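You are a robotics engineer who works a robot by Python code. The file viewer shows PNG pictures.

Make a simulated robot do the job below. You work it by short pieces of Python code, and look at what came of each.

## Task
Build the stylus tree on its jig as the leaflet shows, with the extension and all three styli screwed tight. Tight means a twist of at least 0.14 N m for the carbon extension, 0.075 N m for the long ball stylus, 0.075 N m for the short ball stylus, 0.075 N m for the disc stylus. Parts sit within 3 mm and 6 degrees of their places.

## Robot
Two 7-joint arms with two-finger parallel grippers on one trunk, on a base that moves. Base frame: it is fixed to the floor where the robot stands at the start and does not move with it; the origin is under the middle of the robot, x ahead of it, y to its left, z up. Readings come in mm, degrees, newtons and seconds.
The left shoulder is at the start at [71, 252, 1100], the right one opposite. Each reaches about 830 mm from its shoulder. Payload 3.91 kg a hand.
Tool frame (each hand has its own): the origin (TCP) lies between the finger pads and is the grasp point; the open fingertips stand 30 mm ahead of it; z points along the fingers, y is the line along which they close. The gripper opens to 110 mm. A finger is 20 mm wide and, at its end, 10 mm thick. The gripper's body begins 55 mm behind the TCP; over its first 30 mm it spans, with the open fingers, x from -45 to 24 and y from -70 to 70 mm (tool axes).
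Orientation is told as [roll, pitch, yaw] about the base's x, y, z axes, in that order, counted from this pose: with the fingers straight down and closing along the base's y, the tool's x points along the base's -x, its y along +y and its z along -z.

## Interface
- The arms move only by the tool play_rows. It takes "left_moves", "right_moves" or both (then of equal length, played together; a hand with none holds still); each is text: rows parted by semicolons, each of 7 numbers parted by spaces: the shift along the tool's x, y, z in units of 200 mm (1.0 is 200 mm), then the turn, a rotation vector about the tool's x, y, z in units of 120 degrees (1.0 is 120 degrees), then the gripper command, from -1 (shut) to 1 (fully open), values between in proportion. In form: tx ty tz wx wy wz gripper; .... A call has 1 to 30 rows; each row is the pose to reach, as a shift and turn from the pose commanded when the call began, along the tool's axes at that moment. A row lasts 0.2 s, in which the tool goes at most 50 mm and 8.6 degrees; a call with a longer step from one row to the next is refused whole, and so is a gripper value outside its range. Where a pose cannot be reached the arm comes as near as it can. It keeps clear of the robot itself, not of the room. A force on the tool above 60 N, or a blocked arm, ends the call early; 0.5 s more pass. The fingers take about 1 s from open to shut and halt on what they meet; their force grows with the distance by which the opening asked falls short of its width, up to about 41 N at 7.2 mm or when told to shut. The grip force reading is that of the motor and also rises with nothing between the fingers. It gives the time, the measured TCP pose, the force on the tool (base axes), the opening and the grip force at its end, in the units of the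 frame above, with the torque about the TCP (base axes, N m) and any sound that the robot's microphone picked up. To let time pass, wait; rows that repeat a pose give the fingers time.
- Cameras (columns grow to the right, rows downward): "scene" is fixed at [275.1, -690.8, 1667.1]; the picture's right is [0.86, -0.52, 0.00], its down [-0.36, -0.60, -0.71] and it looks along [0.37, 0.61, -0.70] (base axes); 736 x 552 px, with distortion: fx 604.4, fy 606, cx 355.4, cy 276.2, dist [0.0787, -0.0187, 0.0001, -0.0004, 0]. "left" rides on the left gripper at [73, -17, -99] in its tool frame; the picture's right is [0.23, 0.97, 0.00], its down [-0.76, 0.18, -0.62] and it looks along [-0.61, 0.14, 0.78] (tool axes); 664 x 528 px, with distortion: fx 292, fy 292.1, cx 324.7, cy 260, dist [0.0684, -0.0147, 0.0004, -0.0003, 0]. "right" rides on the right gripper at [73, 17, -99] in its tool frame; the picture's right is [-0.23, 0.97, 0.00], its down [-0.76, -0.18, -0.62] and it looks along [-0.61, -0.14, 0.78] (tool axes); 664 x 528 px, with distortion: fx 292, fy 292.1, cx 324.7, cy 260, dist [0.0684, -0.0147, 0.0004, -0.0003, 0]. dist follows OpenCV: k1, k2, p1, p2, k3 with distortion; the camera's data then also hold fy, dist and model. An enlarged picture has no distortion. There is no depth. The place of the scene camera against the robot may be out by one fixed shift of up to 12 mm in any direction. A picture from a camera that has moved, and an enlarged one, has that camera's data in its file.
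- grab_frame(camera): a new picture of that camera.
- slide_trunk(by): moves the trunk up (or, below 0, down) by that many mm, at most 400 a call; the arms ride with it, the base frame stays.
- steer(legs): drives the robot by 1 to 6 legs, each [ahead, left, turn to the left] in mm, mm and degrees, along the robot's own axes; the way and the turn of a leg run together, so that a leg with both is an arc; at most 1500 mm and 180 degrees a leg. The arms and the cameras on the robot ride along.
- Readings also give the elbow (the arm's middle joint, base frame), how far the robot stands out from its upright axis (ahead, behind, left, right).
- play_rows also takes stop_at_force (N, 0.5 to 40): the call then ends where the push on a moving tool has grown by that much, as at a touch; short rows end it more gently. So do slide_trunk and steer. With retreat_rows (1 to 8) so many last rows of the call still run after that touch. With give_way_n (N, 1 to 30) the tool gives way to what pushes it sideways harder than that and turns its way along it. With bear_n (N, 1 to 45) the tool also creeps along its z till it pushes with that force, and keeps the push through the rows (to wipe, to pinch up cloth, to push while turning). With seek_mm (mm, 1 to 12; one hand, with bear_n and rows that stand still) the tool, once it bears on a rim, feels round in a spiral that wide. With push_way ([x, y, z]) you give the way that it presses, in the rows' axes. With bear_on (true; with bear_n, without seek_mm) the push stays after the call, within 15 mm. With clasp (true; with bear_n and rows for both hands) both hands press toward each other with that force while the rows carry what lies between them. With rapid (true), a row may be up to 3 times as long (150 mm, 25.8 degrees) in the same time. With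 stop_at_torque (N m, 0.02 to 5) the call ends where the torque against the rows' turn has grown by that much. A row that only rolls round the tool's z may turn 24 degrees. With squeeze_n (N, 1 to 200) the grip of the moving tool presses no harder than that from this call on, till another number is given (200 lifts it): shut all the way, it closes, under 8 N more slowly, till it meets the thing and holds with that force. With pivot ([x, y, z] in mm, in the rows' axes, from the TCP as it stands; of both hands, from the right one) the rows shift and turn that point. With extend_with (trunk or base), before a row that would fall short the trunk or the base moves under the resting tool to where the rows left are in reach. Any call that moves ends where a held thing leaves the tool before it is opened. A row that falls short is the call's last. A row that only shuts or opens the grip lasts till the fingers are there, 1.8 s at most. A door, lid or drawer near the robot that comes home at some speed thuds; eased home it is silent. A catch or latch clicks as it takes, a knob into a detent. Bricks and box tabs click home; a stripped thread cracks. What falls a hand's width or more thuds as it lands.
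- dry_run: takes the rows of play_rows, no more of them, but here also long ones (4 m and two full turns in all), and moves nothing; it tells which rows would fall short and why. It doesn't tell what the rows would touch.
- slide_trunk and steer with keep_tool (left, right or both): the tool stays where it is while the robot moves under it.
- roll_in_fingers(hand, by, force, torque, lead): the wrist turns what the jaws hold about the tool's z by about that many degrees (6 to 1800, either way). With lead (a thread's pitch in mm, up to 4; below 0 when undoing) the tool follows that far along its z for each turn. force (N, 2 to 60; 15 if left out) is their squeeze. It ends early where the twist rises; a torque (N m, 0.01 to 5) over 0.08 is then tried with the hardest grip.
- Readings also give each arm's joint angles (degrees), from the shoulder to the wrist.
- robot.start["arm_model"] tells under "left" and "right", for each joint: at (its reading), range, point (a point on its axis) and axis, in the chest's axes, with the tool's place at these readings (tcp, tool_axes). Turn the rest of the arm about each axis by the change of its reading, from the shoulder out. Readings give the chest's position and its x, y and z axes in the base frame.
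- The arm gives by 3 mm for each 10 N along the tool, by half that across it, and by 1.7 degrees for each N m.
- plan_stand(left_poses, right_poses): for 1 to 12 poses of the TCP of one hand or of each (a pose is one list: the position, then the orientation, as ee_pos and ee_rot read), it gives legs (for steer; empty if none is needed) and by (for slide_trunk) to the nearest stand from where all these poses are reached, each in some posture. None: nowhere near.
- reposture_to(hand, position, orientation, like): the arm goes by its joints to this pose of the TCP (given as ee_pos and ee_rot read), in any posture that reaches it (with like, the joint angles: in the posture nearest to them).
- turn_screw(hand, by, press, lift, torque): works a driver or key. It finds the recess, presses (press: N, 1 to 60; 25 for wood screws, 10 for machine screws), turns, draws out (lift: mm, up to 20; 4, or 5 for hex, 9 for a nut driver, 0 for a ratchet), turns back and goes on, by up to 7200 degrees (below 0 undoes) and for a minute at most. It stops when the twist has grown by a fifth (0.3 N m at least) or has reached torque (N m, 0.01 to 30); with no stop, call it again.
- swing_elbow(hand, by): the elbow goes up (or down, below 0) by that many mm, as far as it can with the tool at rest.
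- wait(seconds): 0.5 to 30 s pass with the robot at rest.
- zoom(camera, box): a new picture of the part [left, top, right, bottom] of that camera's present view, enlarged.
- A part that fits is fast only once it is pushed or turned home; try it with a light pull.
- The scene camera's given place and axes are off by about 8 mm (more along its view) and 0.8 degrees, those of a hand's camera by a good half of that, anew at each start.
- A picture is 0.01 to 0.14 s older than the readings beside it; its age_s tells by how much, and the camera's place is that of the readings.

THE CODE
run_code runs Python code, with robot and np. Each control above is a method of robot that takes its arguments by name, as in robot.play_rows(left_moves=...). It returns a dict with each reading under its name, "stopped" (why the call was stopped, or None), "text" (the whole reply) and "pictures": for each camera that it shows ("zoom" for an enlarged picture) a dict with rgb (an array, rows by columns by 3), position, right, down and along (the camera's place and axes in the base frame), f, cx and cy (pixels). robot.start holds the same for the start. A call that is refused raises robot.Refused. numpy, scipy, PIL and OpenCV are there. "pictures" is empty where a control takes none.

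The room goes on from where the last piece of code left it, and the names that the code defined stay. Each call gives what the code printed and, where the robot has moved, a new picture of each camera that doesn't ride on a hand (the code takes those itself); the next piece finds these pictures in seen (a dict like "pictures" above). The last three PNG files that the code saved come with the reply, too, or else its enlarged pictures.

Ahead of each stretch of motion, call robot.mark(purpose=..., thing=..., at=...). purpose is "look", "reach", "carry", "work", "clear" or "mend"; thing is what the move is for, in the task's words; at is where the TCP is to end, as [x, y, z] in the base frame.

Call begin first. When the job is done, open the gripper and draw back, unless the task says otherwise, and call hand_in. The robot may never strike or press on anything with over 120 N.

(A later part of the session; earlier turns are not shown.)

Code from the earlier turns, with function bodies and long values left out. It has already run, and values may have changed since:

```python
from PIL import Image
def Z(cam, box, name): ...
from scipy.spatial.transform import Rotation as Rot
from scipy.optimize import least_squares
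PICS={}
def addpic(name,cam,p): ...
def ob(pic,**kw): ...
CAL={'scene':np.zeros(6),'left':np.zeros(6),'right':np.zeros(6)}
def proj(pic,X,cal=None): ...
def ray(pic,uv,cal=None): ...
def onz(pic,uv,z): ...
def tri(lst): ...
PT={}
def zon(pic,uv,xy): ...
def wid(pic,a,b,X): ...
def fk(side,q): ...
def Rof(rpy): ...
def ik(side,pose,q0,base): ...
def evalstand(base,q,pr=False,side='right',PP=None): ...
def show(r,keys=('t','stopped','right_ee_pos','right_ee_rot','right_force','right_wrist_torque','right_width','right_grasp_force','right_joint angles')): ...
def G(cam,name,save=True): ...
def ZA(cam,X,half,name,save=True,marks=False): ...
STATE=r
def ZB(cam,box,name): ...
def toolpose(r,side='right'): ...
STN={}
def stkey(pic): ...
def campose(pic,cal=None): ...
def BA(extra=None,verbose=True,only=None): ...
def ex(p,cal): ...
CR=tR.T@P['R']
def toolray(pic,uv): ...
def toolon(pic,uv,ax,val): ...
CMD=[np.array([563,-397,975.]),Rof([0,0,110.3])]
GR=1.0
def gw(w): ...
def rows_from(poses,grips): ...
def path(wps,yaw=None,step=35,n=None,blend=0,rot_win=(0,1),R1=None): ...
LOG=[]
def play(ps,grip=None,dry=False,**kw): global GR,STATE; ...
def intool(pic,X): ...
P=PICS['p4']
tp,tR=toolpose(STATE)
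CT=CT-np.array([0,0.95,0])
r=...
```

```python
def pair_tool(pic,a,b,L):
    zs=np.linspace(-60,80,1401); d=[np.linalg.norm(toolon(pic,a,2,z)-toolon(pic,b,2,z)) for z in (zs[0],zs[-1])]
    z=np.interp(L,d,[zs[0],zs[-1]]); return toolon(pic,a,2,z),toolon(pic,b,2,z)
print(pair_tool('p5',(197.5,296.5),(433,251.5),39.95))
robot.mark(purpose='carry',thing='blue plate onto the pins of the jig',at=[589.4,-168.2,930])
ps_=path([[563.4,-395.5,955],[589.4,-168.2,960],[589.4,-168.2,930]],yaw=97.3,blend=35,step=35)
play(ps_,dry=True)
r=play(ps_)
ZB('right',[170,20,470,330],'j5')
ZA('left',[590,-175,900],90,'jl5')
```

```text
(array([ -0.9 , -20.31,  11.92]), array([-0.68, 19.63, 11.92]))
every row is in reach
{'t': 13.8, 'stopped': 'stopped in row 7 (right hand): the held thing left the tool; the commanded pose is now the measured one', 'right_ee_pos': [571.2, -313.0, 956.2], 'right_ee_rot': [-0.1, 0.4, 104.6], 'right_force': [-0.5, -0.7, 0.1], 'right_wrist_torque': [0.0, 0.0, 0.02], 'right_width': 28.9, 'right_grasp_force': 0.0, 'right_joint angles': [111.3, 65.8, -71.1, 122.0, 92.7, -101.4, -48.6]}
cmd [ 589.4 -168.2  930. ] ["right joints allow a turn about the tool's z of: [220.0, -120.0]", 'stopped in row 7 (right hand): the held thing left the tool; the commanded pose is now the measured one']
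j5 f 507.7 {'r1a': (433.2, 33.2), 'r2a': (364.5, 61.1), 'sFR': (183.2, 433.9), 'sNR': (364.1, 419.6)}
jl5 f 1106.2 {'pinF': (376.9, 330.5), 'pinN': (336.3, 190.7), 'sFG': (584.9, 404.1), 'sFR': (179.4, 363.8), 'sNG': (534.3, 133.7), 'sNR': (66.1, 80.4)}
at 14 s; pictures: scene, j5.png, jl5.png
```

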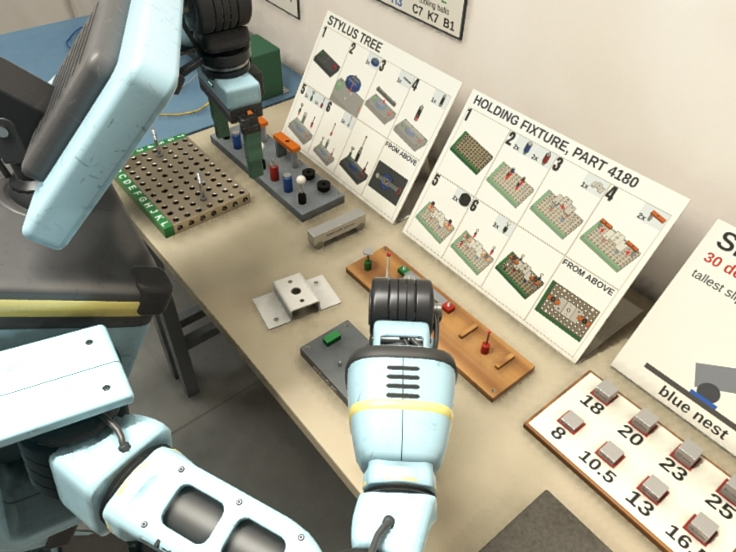

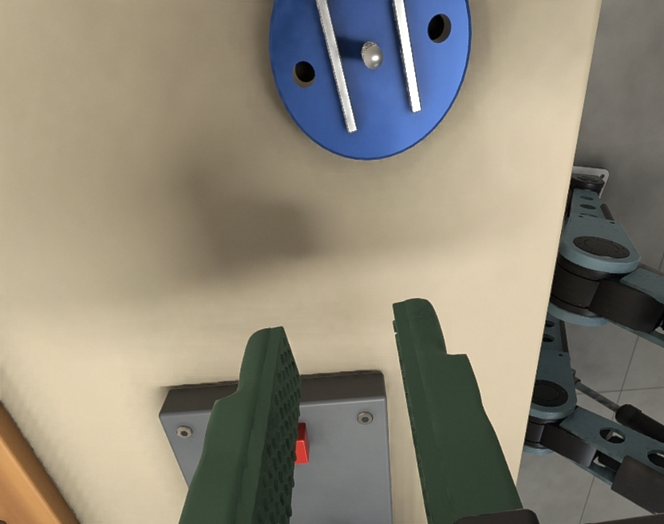

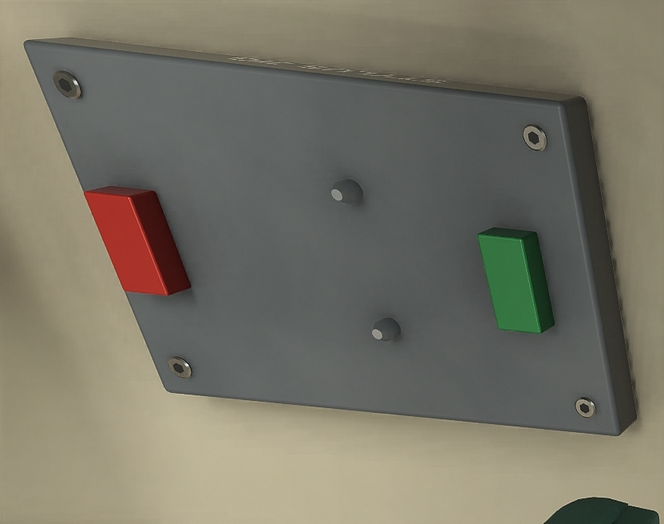

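```python
print(r['text'])
def sync(r=None):
    r=r or STATE; CMD[0],CMD[1]=toolpose(r)
sync()
G('right','g6'); ZB('right',[260,0,420,127],'p6')
print(onz('j5',(304,73),878.4),onz('j5',(439.5,27.5),878.4))
ZB('right',[250,185,410,312],'f6')
```

```text
t: 13.8
left_ee_pos: [534.9, 64.1, 1182.6]
left_ee_rot: [0.0, 0.1, 0.0]
left_force: [0.4, 0.4, -0.6]
left_wrist_torque: [0.02, -0.02, 0.0]
left_width: 110.0
left_grasp_force: 0.1
left_joint angles: [144.6, 20.7, -70.4, 99.7, -60.3, 111.8, -91.0]
left_elbow: [503.2, 343.9, 1242.3]
right_ee_pos: [571.2, -313.0, 956.2]
right_ee_rot: [-0.1, 0.4, 104.6]
right_force: [-0.5, -0.7, 0.1]
right_wrist_torque: [0.0, 0.0, 0.02]
right_width: 28.9
right_grasp_force: 0.0
right_joint angles: [111.3, 65.8, -71.1, 122.0, 92.7, -101.4, -48.6]
right_elbow: [379.6, -545.8, 1083.8]
right joints allow a turn about the tool's z of: [220.0, -120.0]
trunk travel left (down, up): [-363.0, 151.0]
robot x, y, heading: [147.2, 0.2, -0.1]
stands out: [487.0, 303.0, 411.0, 616.0]
chest position: [198.2, 0.4, 1109.8]
chest axes: [[0.8675, -0.0002, -0.4975], [0.0004, 1.0, 0.0003], [0.4975, -0.0004, 0.8675]]
stopped in row 7 (right hand): the held thing left the tool; the commanded pose is now the measured one
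p6 f 1233.2 {'hF': (196.2, 84.3), 'r1a': (496.7, 165.1), 'r2a': (329.6, 233.1)}
[ 583.63 -371.74  878.4 ] [ 545.76 -383.46  878.4 ]
f6 f 1208.3 {'sNR': (369.0, 348.7)}
at 15 s; pictures: g6.png, p6.png, f6.png
```

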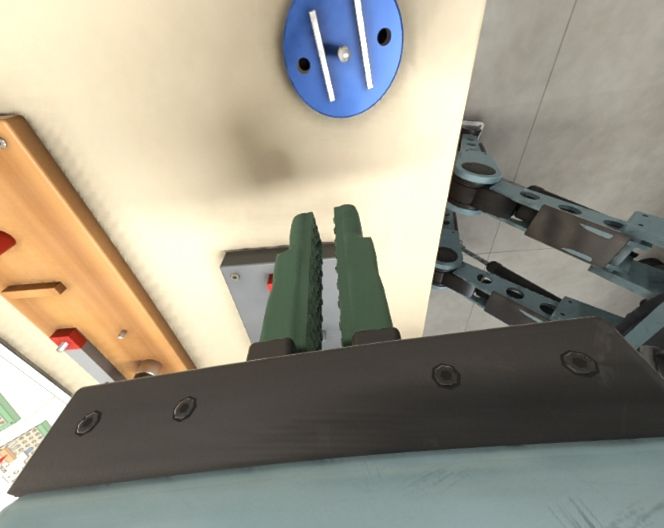

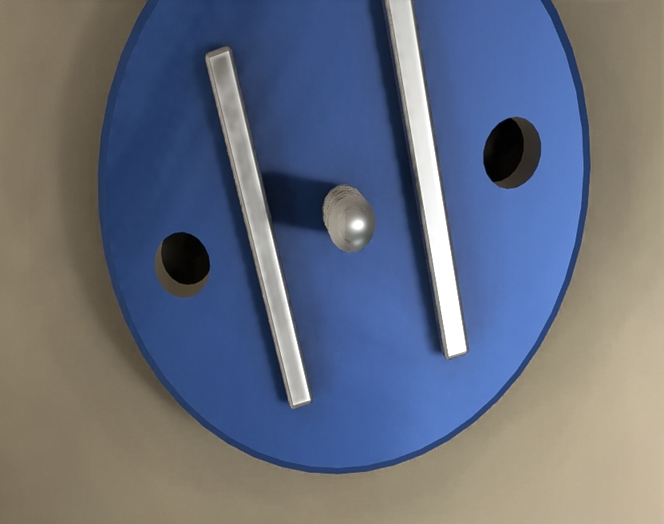

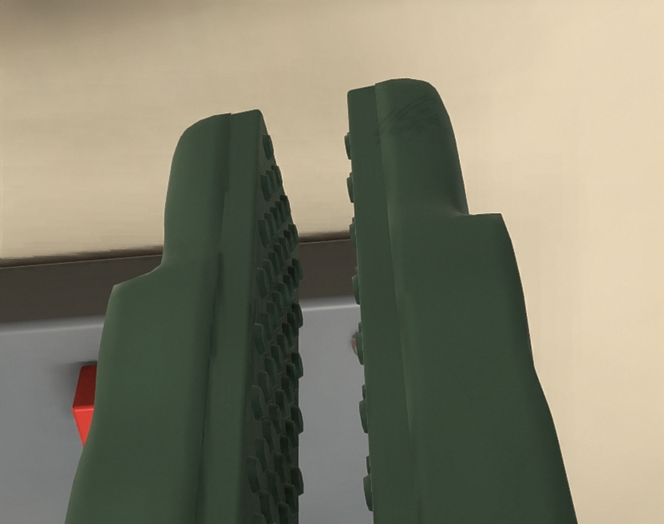

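```python
g=robot.grab_frame(camera='right'); print(g['text'][:600]); print(g.keys())
ZB('right',[250,185,410,312],'f7')
for nm,pic,uv,y in [('L110','f3a',(156,49),-55.05),('R110','f3b',(229,110),55.05),('L74','p4',(90,233),-37),('R74','p4',(527,143),37),('L57','p5',(137,223),-28.4),('R57','p5',(472,153),28.4),('L29','j5',(283,326),0),('R29','j5',(393,304),0),('Lc','f6',(260,110),0),('Rc','f6',(347,91),0)]:
    print(nm,[toolon(pic,uv,2,z) for z in (21.5,24)])
print(onz('p6',(182,264.5),878.4),onz('p6',(512,153),878.4))
Image.fromarray(np.clip(PICS['p5']['rgb'].astype(float)*2.2,0,255).astype('uint8')).resize((1328,1048),Image.BICUBIC).save('p5b.png')
```

```text
taken
dict_keys(['stopped', 'text', 'taken', 'pictures'])
f7 f 1208.3 {'sNR': (369.0, 348.7)}
L110 [array([  9.75, -54.97,  21.5 ]), array([  8.39, -56.42,  24.  ])]
R110 [array([10.26, 54.63, 21.5 ]), array([ 8.91, 55.46, 24.  ])]
L74 [array([  9.71, -37.38,  21.5 ]), array([  8.35, -38.46,  24.  ])]
R74 [array([10.11, 37.31, 21.5 ]), array([ 8.76, 37.79, 24.  ])]
L57 [array([  9.81, -28.77,  21.5 ]), array([  8.46, -29.67,  24.  ])]
R57 [array([10.3 , 28.53, 21.5 ]), array([ 8.95, 28.82, 24.  ])]
L29 [array([  9.81, -15.12,  21.5 ]), array([  8.45, -15.74,  24.  ])]
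R29 [array([ 9.79, 14.95, 21.5 ]), array([ 8.43, 14.96, 24.  ])]
Lc [array([ 9.81, -5.22, 21.5 ]), array([ 8.45, -5.63, 24.  ])]
Rc [array([10.  ,  4.82, 21.5 ]), array([ 8.64,  4.62, 24.  ])]
[ 583.7 -371.5  878.4] [ 545.73 -383.29  878.4 ]
at 15 s; pictures: f7.png, p5b.png
```

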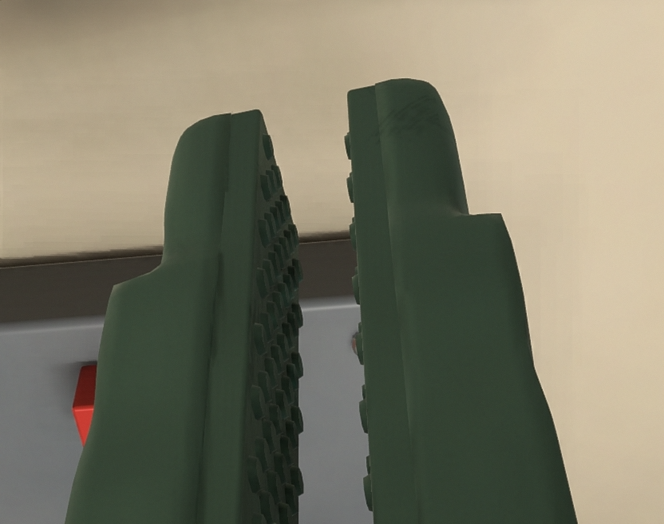

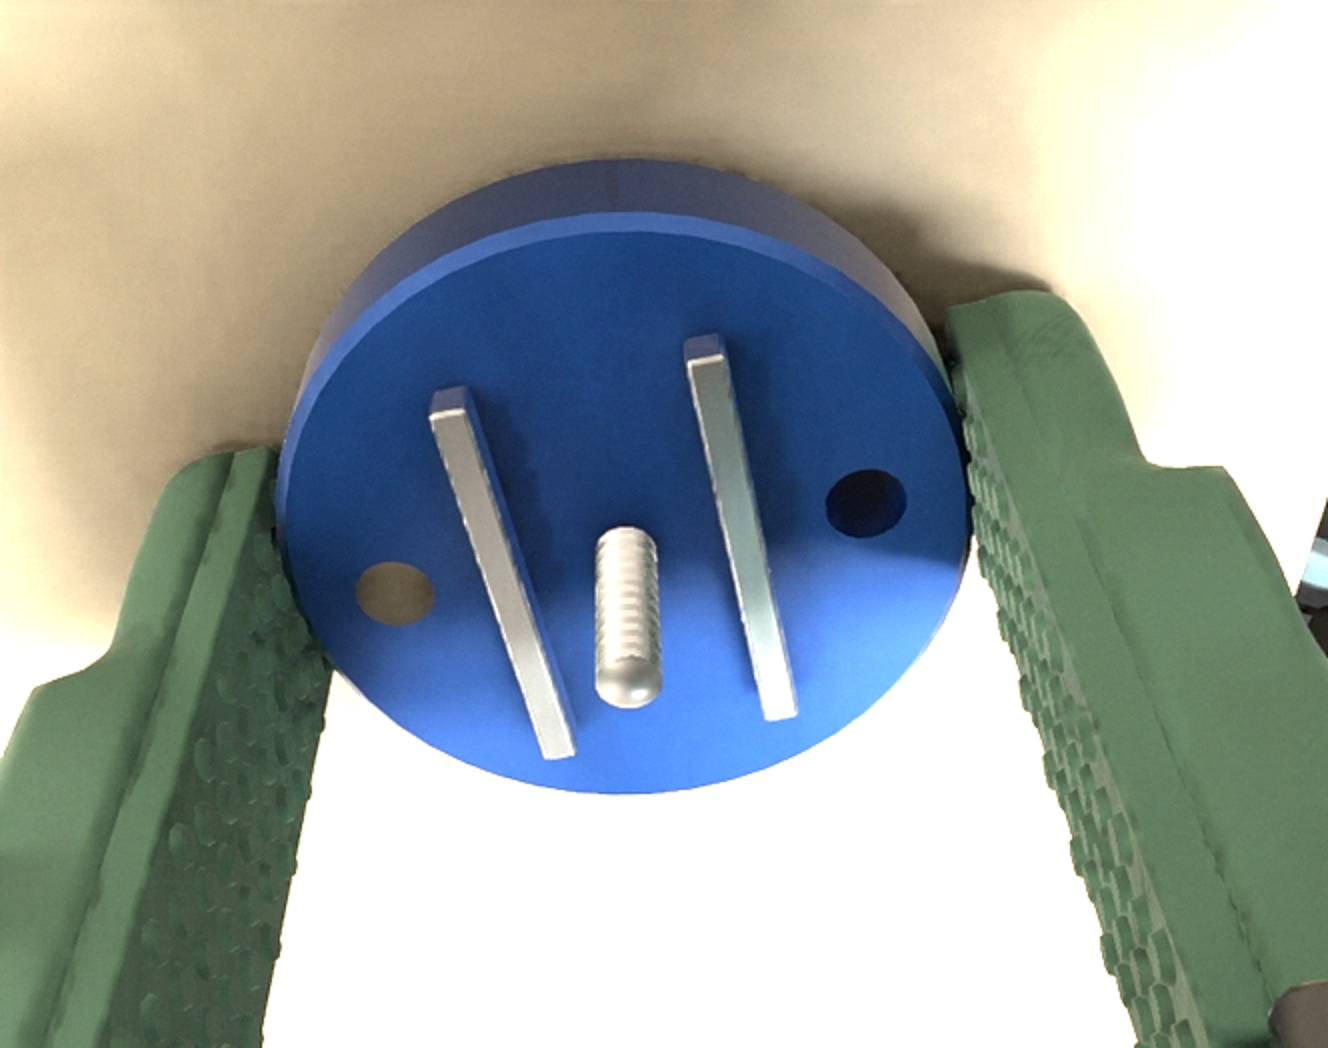

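```python
robot.mark(purpose='mend',thing='blue plate that slipped',at=[564.9,-377.4,889.3])
r=play(path([[564.9,-377.4,945],[564.9,-377.4,903]],yaw=107.3,blend=25,n=11),gw(74),squeeze_n=200)
ZB('right',[215,140,455,330],'p7')
```

```text
{'t': 17.1, 'stopped': None, 'right_ee_pos': [565.8, -377.6, 903.0], 'right_ee_rot': [-0.1, 0.1, 107.1], 'right_force': [0.2, -0.9, -0.9], 'right_wrist_torque': [-0.02, 0.02, 0.01], 'right_width': 73.5, 'right_grasp_force': 0.1, 'right_joint angles': [103.4, 75.7, -72.3, 120.3, 87.3, -93.4, -63.2]}
cmd [ 564.9 -377.4  903. ] ["right joints allow a turn about the tool's z of: [230.0, -100.0]"]
p7 f 811.7 {'hF': (221.7, 170.3), 'hN': (458.9, 106.9), 'r1a': (419.2, 226.2), 'r1b': (373.7, 23.8), 'r2a': (308.0, 253.2), 'r2b': (243.9, 61.8)}
at 17 s; pictures: scene, p7.png
```

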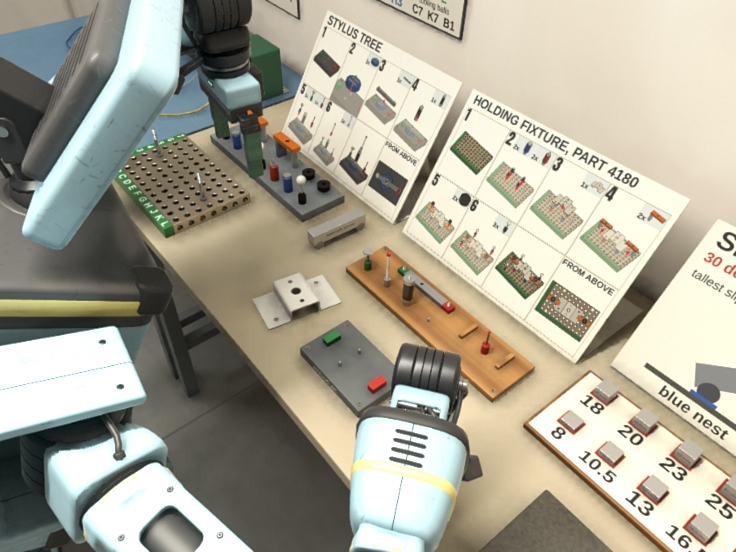

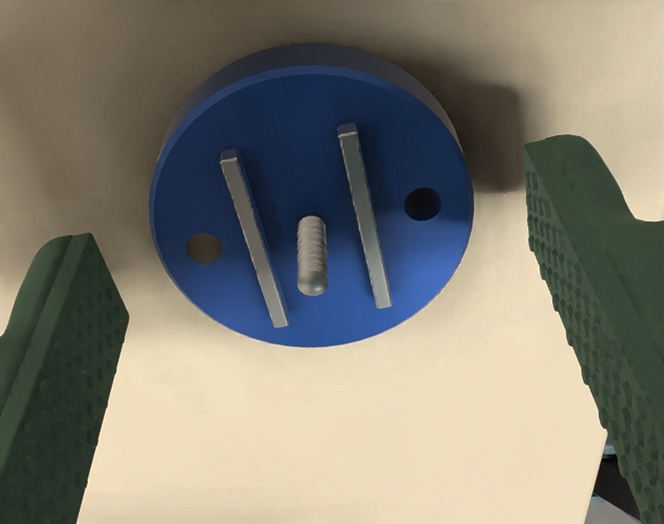

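```python
a,b=pair_tool('p7',(204,248),(422.5,204),39.95); print(a,b)
c=(a+b)/2; tgt=CMD[0]+CMD[1]@(c-[-0.3,0,11.0]); print(tgt)
r=play(path([tgt],n=6),stop_at_force=4)
if r['stopped']: sync()
r=play([tuple(CMD)],-1)
ZB('right',[215,140,455,330],'p8')
robot.mark(purpose='carry',thing='blue plate onto the pins of the jig',at=[589.4,-168.2,928])
r=play(path([CMD[0]+[0,0,8]],n=4))
ZB('right',[215,140,455,330],'p9')
```

```text
[ -0.21 -20.27  25.79] [ 0.1  19.68 25.79]
[ 565.25 -377.55  888.21]
{'t': 19.0, 'stopped': "stopped in row 6 (right hand): the force on the tool changed by as much as was asked; the commanded pose now lies on the row's line, as far along as the tool got", 'right_ee_pos': [566.0, -376.5, 890.0], 'right_ee_rot': [0.0, 0.1, 107.1], 'right_force': [-0.5, -0.4, 1.0], 'right_wrist_torque': [-0.02, 0.01, -0.03], 'right_width': 73.5, 'right_grasp_force': 0.0, 'right_joint angles': [101.7, 75.7, -73.0, 120.3, 85.8, -91.7, -63.3]}
cmd [ 565.25 -377.55  888.21] ["right joints allow a turn about the tool's z of: [230.0, -100.0]", "stopped in row 6 (right hand): the force on the tool changed by as much as was asked; the commanded pose now lies on the row's line, as far along as the tool got"]
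{'t': 20.0, 'stopped': None, 'right_ee_pos': [565.8, -376.5, 890.1], 'right_ee_rot': [0.1, 0.1, 107.1], 'right_force': [-0.4, -0.4, 0.4], 'right_wrist_torque': [0.0, 0.04, -0.01], 'right_width': 56.4, 'right_grasp_force': 40.9, 'right_joint angles': [101.7, 75.7, -73.0, 120.2, 85.9, -91.8, -63.3]}
cmd [ 566.  -376.5  890. ] ["right joints allow a turn about the tool's z of: [230.0, -100.0]"]
p8 f 811.7 {'hF': (213.7, 215.6), 'hN': (467.9, 149.5), 'r1a': (425.0, 273.9), 'r1b': (376.8, 64.5), 'r2a': (306.3, 301.7), 'r2b': (236.6, 104.5)}
{'t': 21.1, 'stopped': None, 'right_ee_pos': [565.9, -376.3, 898.3], 'right_ee_rot': [0.0, 0.1, 107.1], 'right_force': [0.0, 0.4, -0.8], 'right_wrist_torque': [0.0, -0.01, -0.03], 'right_width': 56.4, 'right_grasp_force': 40.4, 'right_joint angles': [102.4, 75.7, -72.3, 120.3, 86.6, -92.8, -63.2]}
cmd [ 566.  -376.5  898. ] ["right joints allow a turn about the tool's z of: [230.0, -100.0]"]
p9 f 811.7 {'hF': (222.3, 188.1), 'hN': (466.5, 123.2), 'r1a': (425.3, 244.7), 'r1b': (379.2, 39.5), 'r2a': (311.1, 272.3), 'r2b': (245.1, 78.5)}
at 21 s; pictures: scene, p8.png, p9.png
```

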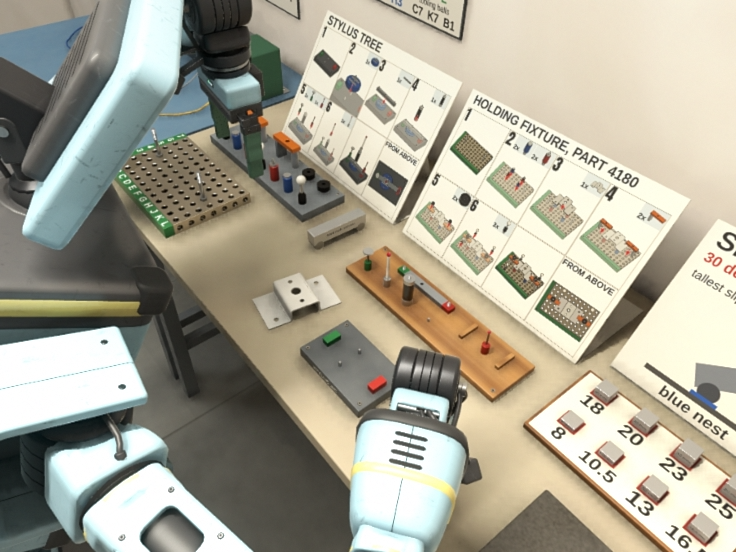

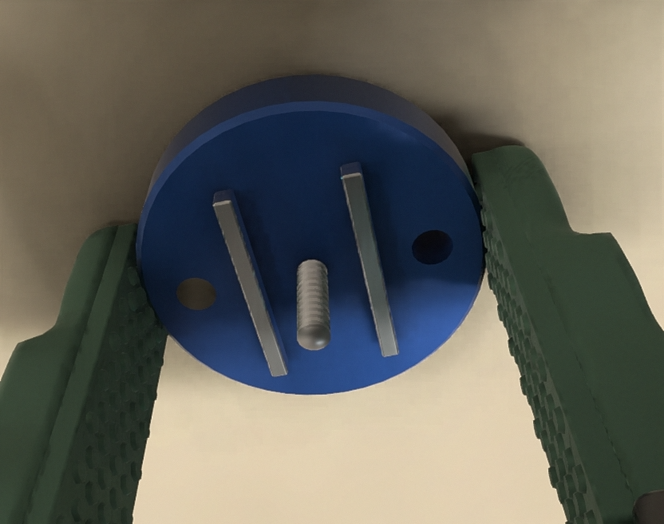

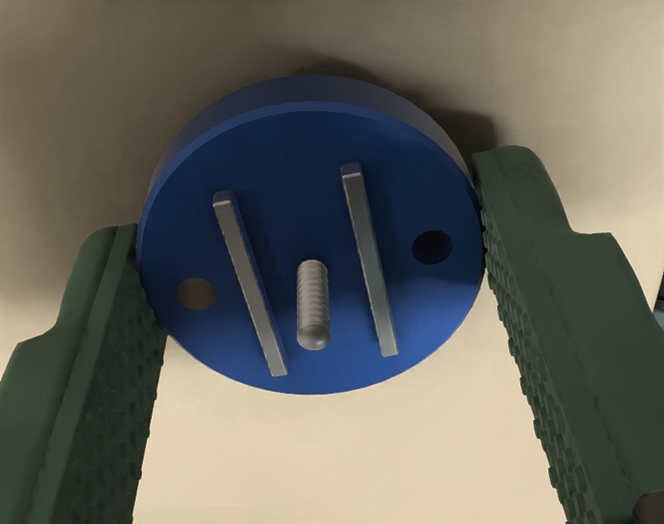

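```python
r=play(path([[566,-376.5,932],[589.6,-168.2,934],[589.6,-168.2,926]],yaw=97.4,blend=25,step=25))
if r['stopped']: sync()
ZB('right',[215,140,455,330],'p10')
ZB('right',[170,0,450,222],'j10')
ZA('left',[590,-175,900],90,'jl10')
```

```text
{'t': 24.4, 'stopped': None, 'right_ee_pos': [589.2, -168.6, 926.8], 'right_ee_rot': [-0.1, -0.4, 97.6], 'right_force': [-0.4, 0.2, 0.2], 'right_wrist_torque': [0.02, -0.01, 0.02], 'right_width': 56.4, 'right_grasp_force': 41.3, 'right_joint angles': [108.8, 41.7, -73.4, 118.0, 87.0, -101.5, -22.9]}
cmd [ 589.6 -168.2  926. ] ["right joints allow a turn about the tool's z of: [190.0, -150.0]"]
p10 f 811.7 {'pinF': (204.5, 239.6), 'pinN': (417.5, 198.1), 'sFG': (200.8, 439.7), 'sNG': (533.2, 386.3)}
j10 f 703.5 {'pinN': (464.1, 493.1), 'sFR': (29.4, 144.0), 'sNR': (527.0, 3.4)}
jl10 f 1106.2 {'pinF': (376.9, 330.9), 'pinN': (336.3, 191.0), 'sFG': (584.9, 404.4), 'sFR': (179.3, 364.1), 'sNG': (534.3, 134.0), 'sNR': (66.0, 80.7)}
at 24 s; pictures: scene, p10.png, j10.png, jl10.png
```

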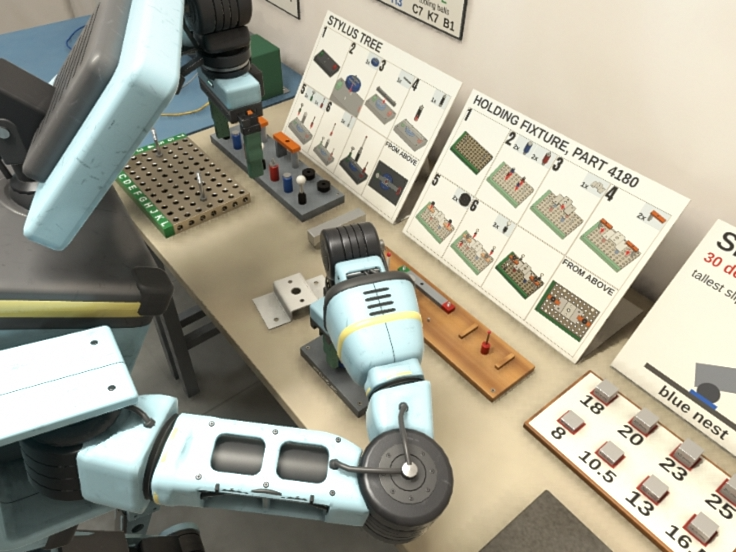

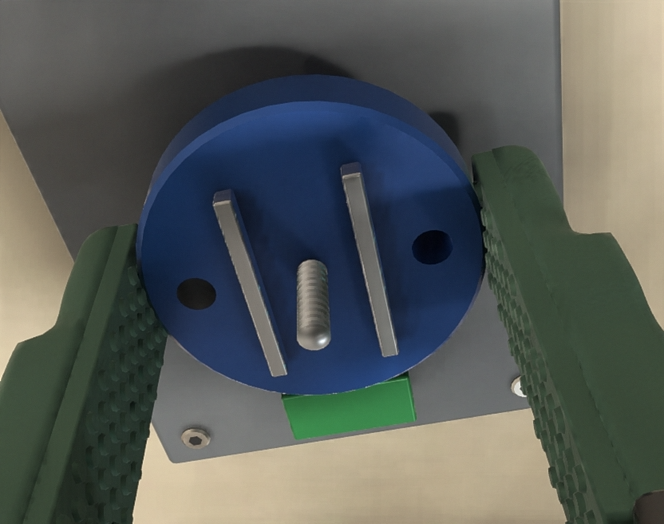

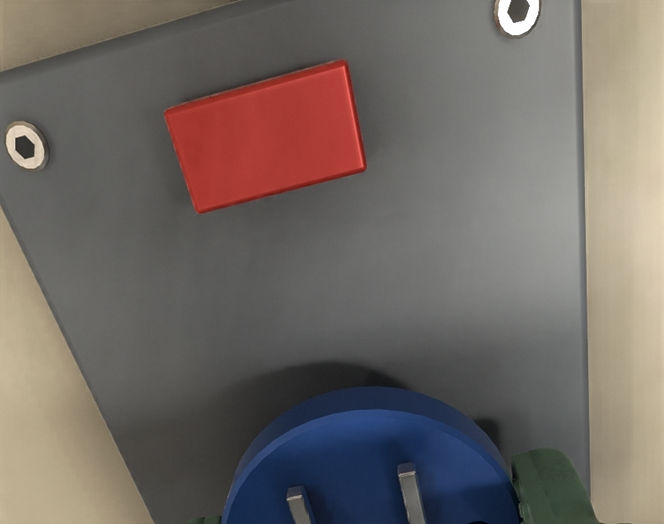

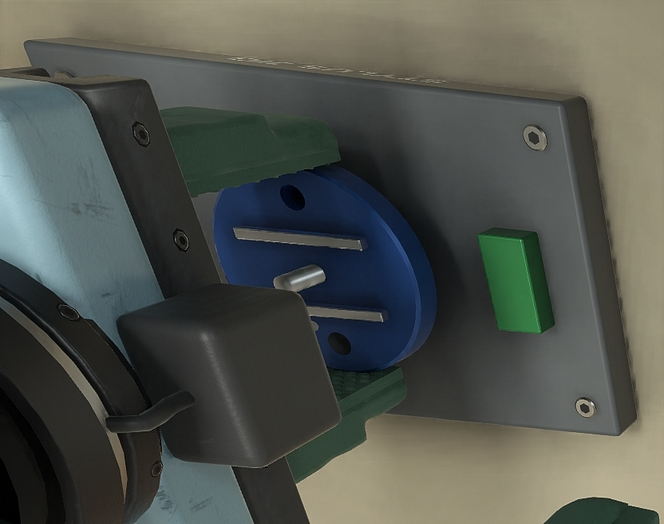

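```python
ob('p10',sFG=(196,439),h10F=(196,293.5),h10N=(432.5,247))
ob('j10',sFR=(24.5,146),sNR=(518,10))
ob('jl10',sNG=(534.5,137.5),sFG=(584.5,407),h10N=(292.5,197),h10F=(339.5,343.5))
ob('jl5',sNG=(534.5,137.5),sFG=(584.5,407),sNR=(66.5,84.5),sFR=(179,367),pinN=(336.5,195),pinF=(377.5,334.5))
# the left hand stood still: same camera pose for both pictures
ob('jl10',sNR=(66.5,84.5),sFR=(179,367),pinN=(336.5,195),pinF=(377.5,334.5))
CALR0=CAL['right'].copy()
BA(ex,False,['h10N','h10F','pinN','pinF','sFG','sFR','sNR']); print(CAL['right'],STN[stkey('p10')])
print(intool('p10',PT['h10F']),intool('p10',PT['h10N']),intool('p10',PT['pinF']),intool('p10',PT['pinN']))
```

```text
cost 32.144917008894915 171
h10F [ 608.02 -166.96  913.9 ] [0.59 0.62 2.27] [('p10', 0.0), ('jl10', 0.1)]
h10N [ 568.38 -172.41  913.79] [0.55 0.58 2.26] [('p10', 0.1), ('jl10', 0.1)]
pinF [ 609.67 -165.49  894.97] [0.6  0.6  2.29] [('js', 0.2), ('jl', 0.4), ('jr', 0.0), ('rr', 0.4), ('j1', 0.1), ('j2', 0.4), ('jl2', 0.2), ('jl5', 0.3), ('jl10', 0.3)]
pinN [ 570.04 -170.51  894.99] [0.54 0.56 2.29] [('js', 0.4), ('jl', 0.2), ('jr', 0.3), ('j1', 0.6), ('j2', 0.2), ('jl2', 0.5), ('jl5', 0.2), ('jl10', 0.3)]
sFG [ 621.74 -103.8   887.25] [0.67 0.68 2.29] [('js', 0.4), ('jr', 0.6), ('rs', 1.3), ('rr', 0.2), ('jl2', 0.2), ('p10', 0.0), ('jl10', 0.2), ('jl5', 0.2)]
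sFR [ 638.73 -237.39  887.21] [0.59 0.61 2.29] [('js', 0.3), ('jl', 1.1), ('jr', 0.5), ('rr', 0.3), ('j1', 0.3), ('j2', 0.1), ('jl2', 0.6), ('f3a', 0.7), ('f3c', 0.3), ('j10', 0.5), ('jl5', 0.2), ('jl10', 0.2)]
sNR [ 559.52 -247.16  887.16] [0.5  0.52 2.29] [('js', 0.5), ('jl', 0.5), ('jr', 0.3), ('j1', 0.7), ('j2', 0.2), ('jl2', 0.2), ('f3a', 0.8), ('j10', 0.4), ('jl5', 0.0), ('jl10', 0.0)]
[-1.65 -2.2  -0.7  -0.31  0.44  0.1 ] [-0.53 -0.11  0.34 -0.    0.    0.05]
[  0.05 -20.07  11.69] [ 0.33 19.95 11.84] [ -1.02 -21.91  30.63] [-1.16 18.04 30.66]
at 24 s; pictures: none, as the robot has not moved
```

```python
CT=CT+CR@(CALR0[:3]-CAL['right'][:3])*0
def fixst(lst,verbose=True):
    k=stkey(lst[0][0])
    def f(s):
        cal={**CAL,k:s}
        return np.r_[np.concatenate([(proj(p,PT[n] if isinstance(n,str) else n,cal)-uv)/0.7 for p,n,uv in lst]),s/np.array([.9,.9,.9,.07,.07,.07])]
    s=least_squares(f,np.zeros(6)); STN[k]=s.x
    if verbose: print('station',s.x,'res',s.fun[:-6]*0.7)
r=play(path([CMD[0]+[1.3,1.3,-4.5]],yaw=97.0,n=3))
ZB('right',[215,140,455,330],'p11')
ZB('right',[170,0,450,222],'j11')
ZA('left',[590,-175,900],90,'jl11')
```

```text
{'t': 25.4, 'stopped': None, 'right_ee_pos': [590.3, -167.7, 921.0], 'right_ee_rot': [-0.3, -0.4, 97.1], 'right_force': [0.0, 0.0, -1.3], 'right_wrist_torque': [-0.02, 0.0, 0.04], 'right_width': 56.4, 'right_grasp_force': 40.4, 'right_joint angles': [108.4, 41.5, -73.7, 117.6, 86.3, -101.2, -22.6]}
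cmd [ 590.9 -166.9  921.5] ["right joints allow a turn about the tool's z of: [190.0, -150.0]"]
p11 f 811.7 {'pinF': (210.3, 247.2), 'pinN': (427.2, 203.6), 'sFG': (207.9, 448.7), 'sNG': (545.5, 393.4), 'h10F': (209.2, 302.7), 'h10N': (452.7, 253.5)}
j11 f 703.5 {'pinN': (472.5, 497.8), 'sFR': (27.7, 145.1)}
jl11 f 1106.2 {'pinF': (380.0, 332.2), 'pinN': (339.3, 192.5), 'sFG': (587.6, 405.4), 'sFR': (181.9, 365.1), 'sNG': (537.2, 135.3), 'sNR': (69.1, 82.0), 'h10F': (342.2, 341.3), 'h10N': (295.2, 194.7)}
at 25 s; pictures: scene, p11.png, j11.png, jl11.png
```

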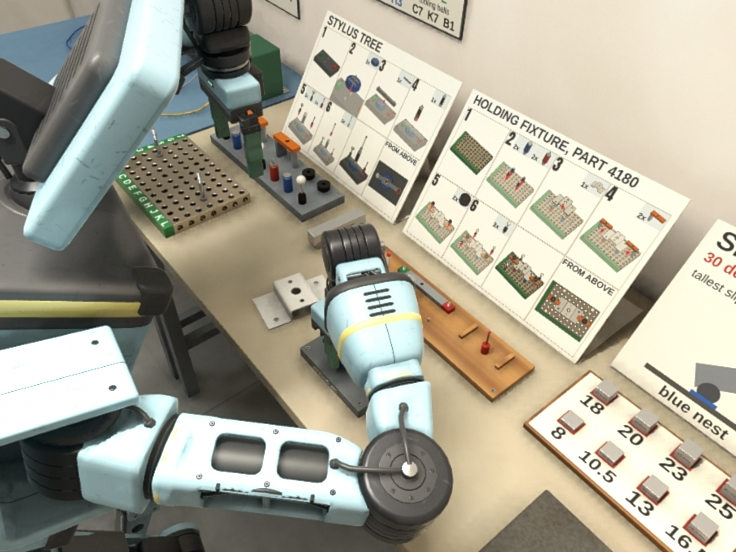

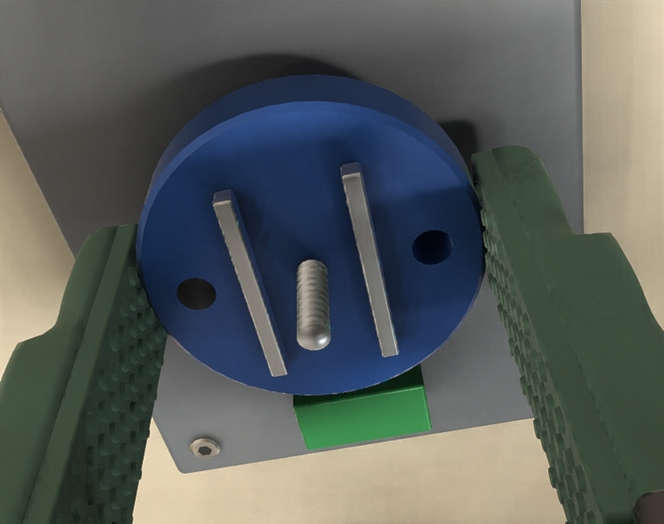

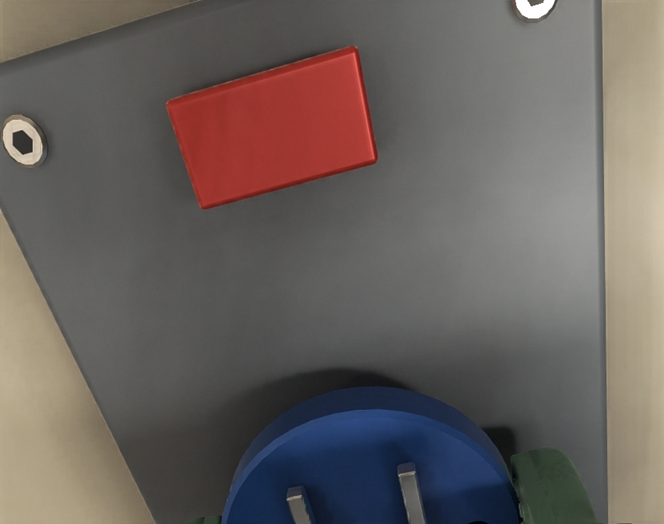

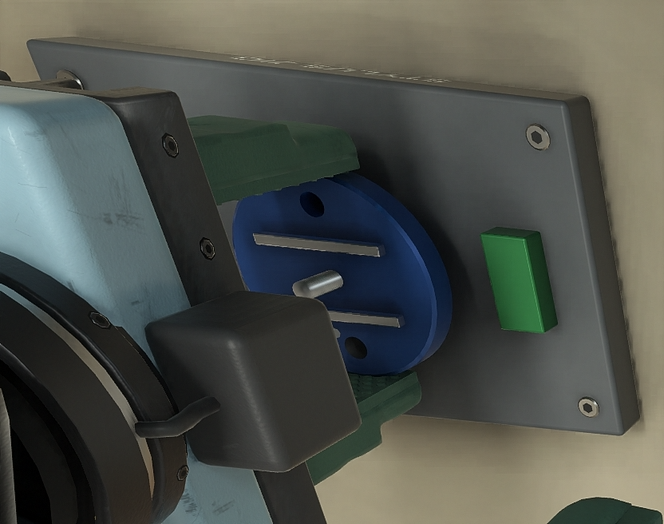

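```python
fixst([('p11','sFG',(204.5,448.5)),('j11','sFR',(22.5,141.5)),('j11','sNR',(535,-7))])
fixst([('jl11','sNG',(537.5,137)),('jl11','sFG',(588,407))])
print(tri([('p11',(196,293.5)),('jl11',(356,348))])-PT['pinF'],tri([('p11',(432.5,247)),('jl11',(312,204))])-PT['pinN'])
print(intool('p11',PT['pinF']),intool('p11',PT['pinN']))
```

```text
station [-0.4   0.45 -0.47  0.02  0.    0.07] res [ 0.46  0.2   0.16  0.12 -0.38 -0.22]
station [-0.29 -0.11 -0.18 -0.    0.01 -0.01] res [ 0.09  0.07 -0.11 -0.15]
[ 0.63 -0.19 14.58] [ 0.53 -0.29 14.4 ]
[ -0.16 -19.55  26.32] [ 0.05 20.4  26.29]
at 25 s; pictures: none, as the robot has not moved
```

```python
robot.mark(purpose='carry',thing='blue plate onto the pins of the jig',at=[590.6,-166.8,909])
p0=CMD[0].copy()
r=play(path([CMD[0]+[-0.3,0.15,-3],CMD[0]+[-0.3,0.15,-12.7]],n=8),stop_at_force=9)
ZB('right',[215,140,455,330],'p12')
ZB('right',[170,0,450,222],'j12')
ZA('left',[590,-175,900],90,'jl12')
```

```text
{'t': 27.2, 'stopped': None, 'right_ee_pos': [590.4, -167.9, 910.3], 'right_ee_rot': [-0.2, -0.4, 97.1], 'right_force': [-1.1, 0.6, 0.7], 'right_wrist_torque': [-0.04, 0.06, -0.02], 'right_width': 56.4, 'right_grasp_force': 40.6, 'right_joint angles': [107.2, 41.6, -74.4, 117.6, 84.9, -100.3, -22.9]}
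cmd [ 590.6  -166.75  908.8 ] ["right joints allow a turn about the tool's z of: [190.0, -150.0]"]
p12 f 811.7 {'pinF': (194.4, 284.7), 'pinN': (426.0, 239.5), 'sFG': (195.6, 487.6), 'sNG': (550.7, 431.4), 'h10F': (191.3, 349.2), 'h10N': (453.5, 298.1)}
j12 f 703.5 {}
jl12 f 1106.2 {'pinF': (380.4, 329.6), 'pinN': (339.6, 190.0), 'sFG': (587.7, 402.6), 'sFR': (182.4, 362.4), 'sNG': (537.3, 132.9), 'sNR': (69.7, 79.7), 'h10F': (342.6, 338.7), 'h10N': (295.5, 192.3)}
at 27 s; pictures: scene, p12.png, j12.png, jl12.png
```

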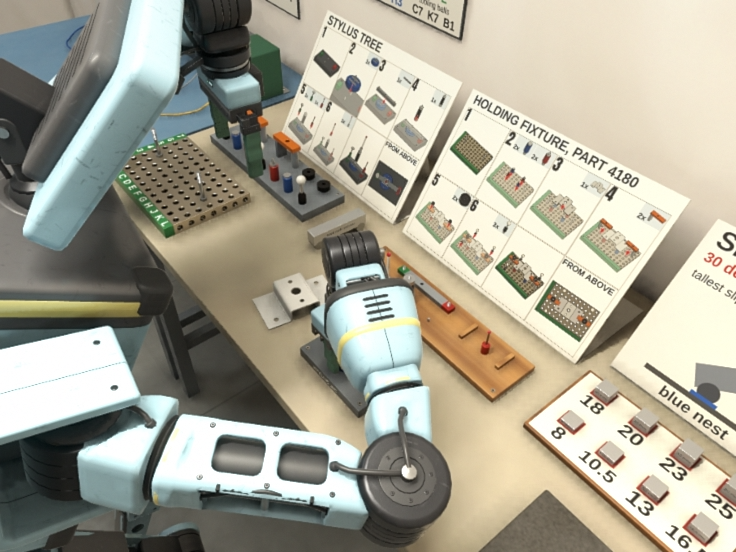

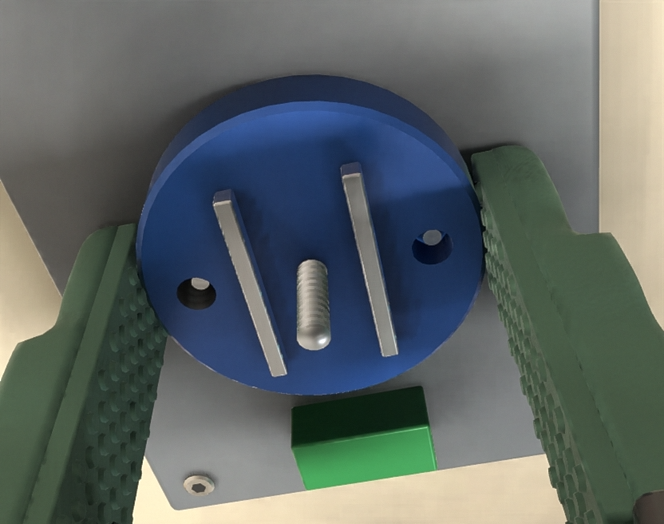

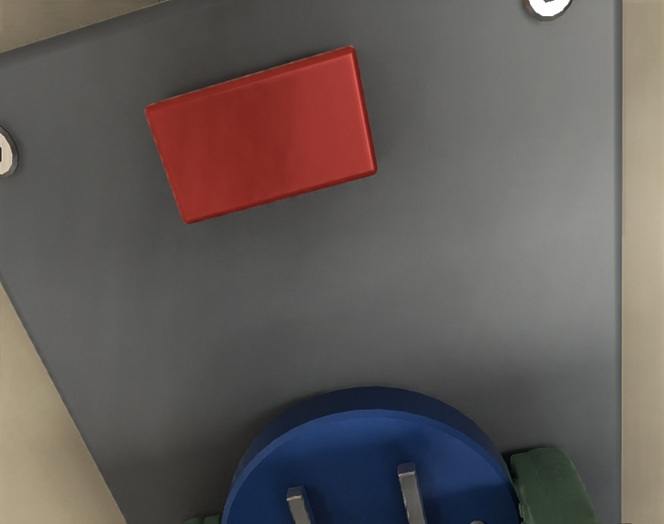

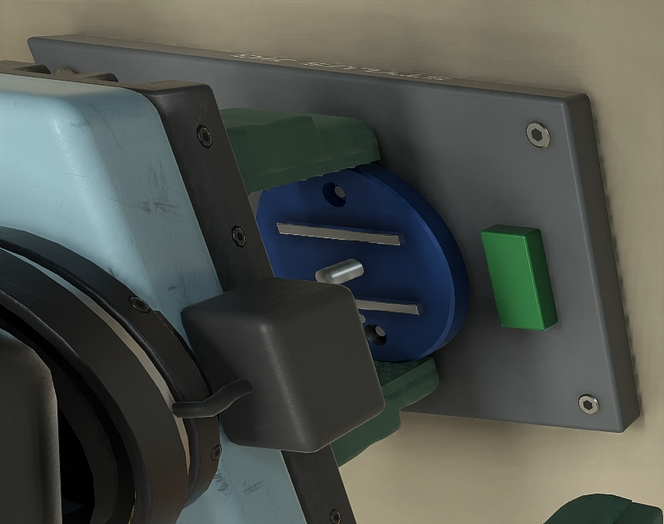

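```python
fixst([('p12','sFG',(199,485)),('p12','pinF',(200.5,283)),('p12','pinN',(432,237.5))])
fixst([('jl12','sNG',(538,134.5)),('jl12','sFG',(588,404))])
print(tri([('p12',(196,293.5)),('jl12',(375,335.5))]),tri([('p12',(432.5,247)),('jl12',(334,194))]))
ub=(PT['bR']-PT['bG']); print(np.linalg.norm(ub),np.degrees(np.arctan2(ub[0],-ub[1])),PT['bH']); ub/=np.linalg.norm(ub)
gb=PT['bH']+31*ub; print(gb)
robot.mark(purpose='clear',thing='blue plate',at=[590,-167,945])
r=play([(CMD[0]+[0,0,0.8],CMD[1])],gw(68))
robot.mark(purpose='reach',thing='cross bar of the stylus tree',at=[float(gb[0]),float(gb[1]),904])
ps_=path([[590.6,-166.8,985],[gb[0],gb[1],1000],[gb[0],gb[1],975]],yaw=97.2,blend=40,step=38)
n=len(ps_); r=play(ps_,[gw(68)]*4+[gw(28)]*(n-4))
G('right','g13'); ZB('right',[250,40,520,255],'b13')
ZA('left',[590,-175,900],75,'jl13')
```

```text
station [ 0.99  0.    0.34  0.03 -0.01  0.03] res [ 0.8   0.6  -0.34 -0.43 -0.35  0.  ]
station [-0.28 -0.13 -0.09 -0.    0.02 -0.  ] res [-0.12  0.04  0.13 -0.11]
[ 610.14 -165.7   898.39] [ 570.29 -170.71  898.08]
115.77395678989066 7.080488264689836 [787.09 -91.38 889.84]
[ 790.91 -122.14  889.83]
{'t': 27.8, 'stopped': None, 'right_ee_pos': [590.7, -168.0, 910.0], 'right_ee_rot': [0.1, -0.4, 97.2], 'right_force': [1.2, 0.0, 0.6], 'right_wrist_torque': [-0.02, 0.07, 0.02], 'right_width': 68.3, 'right_grasp_force': 0.0, 'right_joint angles': [107.2, 41.5, -74.4, 117.6, 84.8, -100.3, -22.9]}
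cmd [ 590.6  -166.75  909.6 ] ["right joints allow a turn about the tool's z of: [190.0, -150.0]"]
{'t': 30.7, 'stopped': None, 'right_ee_pos': [790.8, -122.6, 974.1], 'right_ee_rot': [0.2, -0.3, 97.2], 'right_force': [-0.2, 0.0, 0.8], 'right_wrist_torque': [-0.01, -0.02, 0.02], 'right_width': 28.9, 'right_grasp_force': 0.0, 'right_joint angles': [121.7, 13.9, -80.2, 55.9, 85.9, -99.5, -55.3]}
cmd [ 790.91 -122.14  975.  ] ["right joints allow a turn about the tool's z of: [230.0, -110.0]"]
b13 f 732.5 {'bH': (214.6, 435.0), 'bR': (154.4, 195.8), 'ext': (429.6, 488.6), 'peg': (353.2, 140.9)}
jl13 f 1326.6 {'pinF': (392.4, 347.0), 'pinN': (343.5, 179.5), 'sFG': (641.2, 434.6), 'sFR': (154.9, 386.4), 'sNG': (580.8, 110.9), 'sNR': (19.6, 47.1), 'h10F': (347.1, 357.9), 'h10N': (290.7, 182.2)}
at 31 s; pictures: scene, g13.png, b13.png, jl13.png
```

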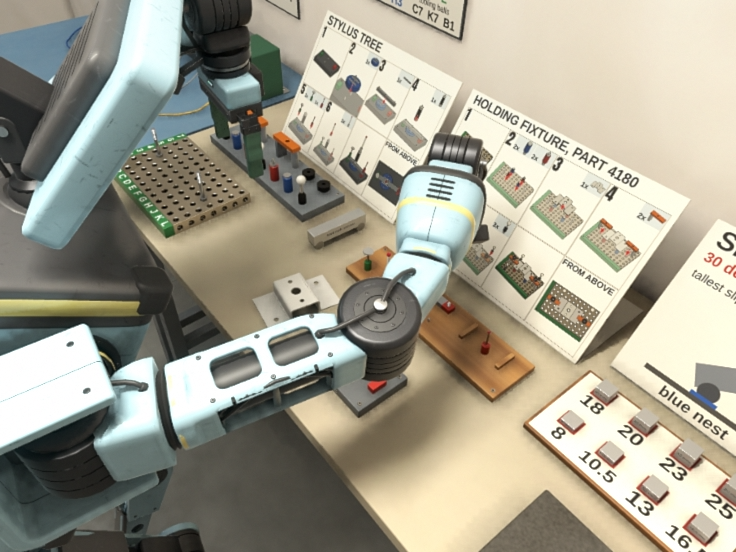

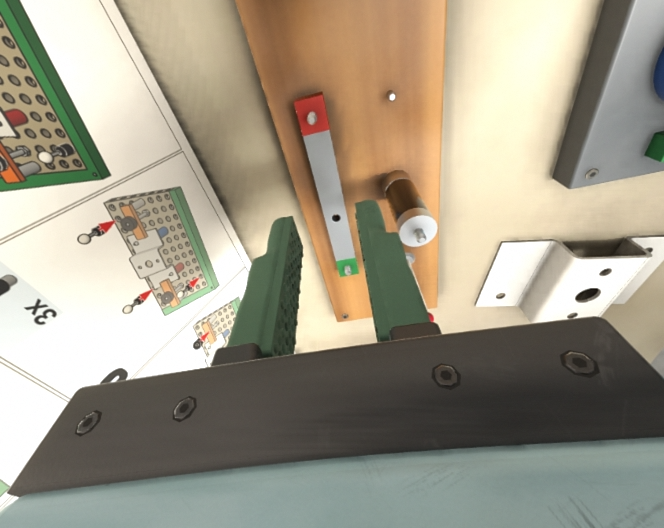

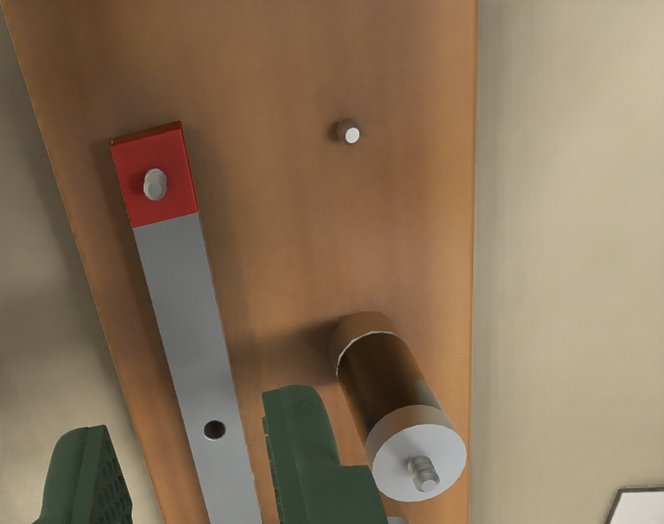

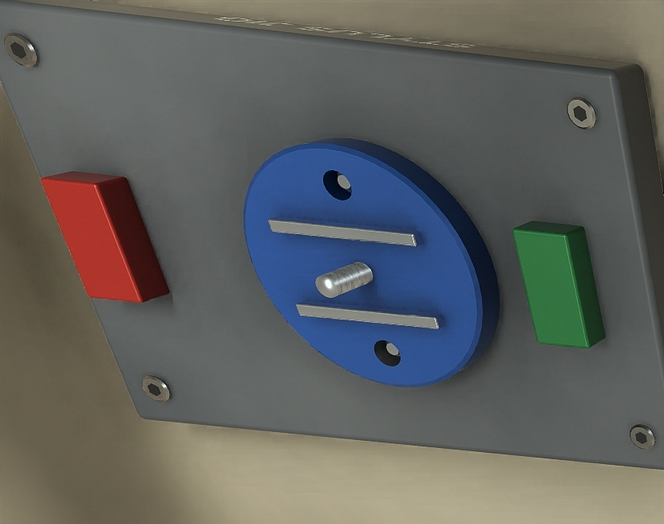

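```python
ZB('right',[305,195,465,330],'b13b')
ZA('left',[760,-60,900],70,'rl13')
ZB('right',[540,110,660,205],'b13c')
```

```text
b13b f 1137.2 {'bG': (191.5, 309.9), 'bH': (144.6, 97.0), 'ext': (478.3, 180.3), 'lball': (497.2, 484.6), 'wFL': (179.9, 476.7)}
rl13 f 1383.9 {'bG': (381.1, 315.6), 'bH': (246.7, 292.0), 'bR': (37.7, 287.5), 'disc': (506.4, 264.6), 'ext': (115.0, 277.3), 'lball': (296.3, 309.0), 'peg': (19.2, 157.5), 'wFL': (592.2, 336.8)}
b13c f 1662.2 {'sFG': (302.2, 360.3)}
at 31 s; pictures: b13b.png, rl13.png, b13c.png
```

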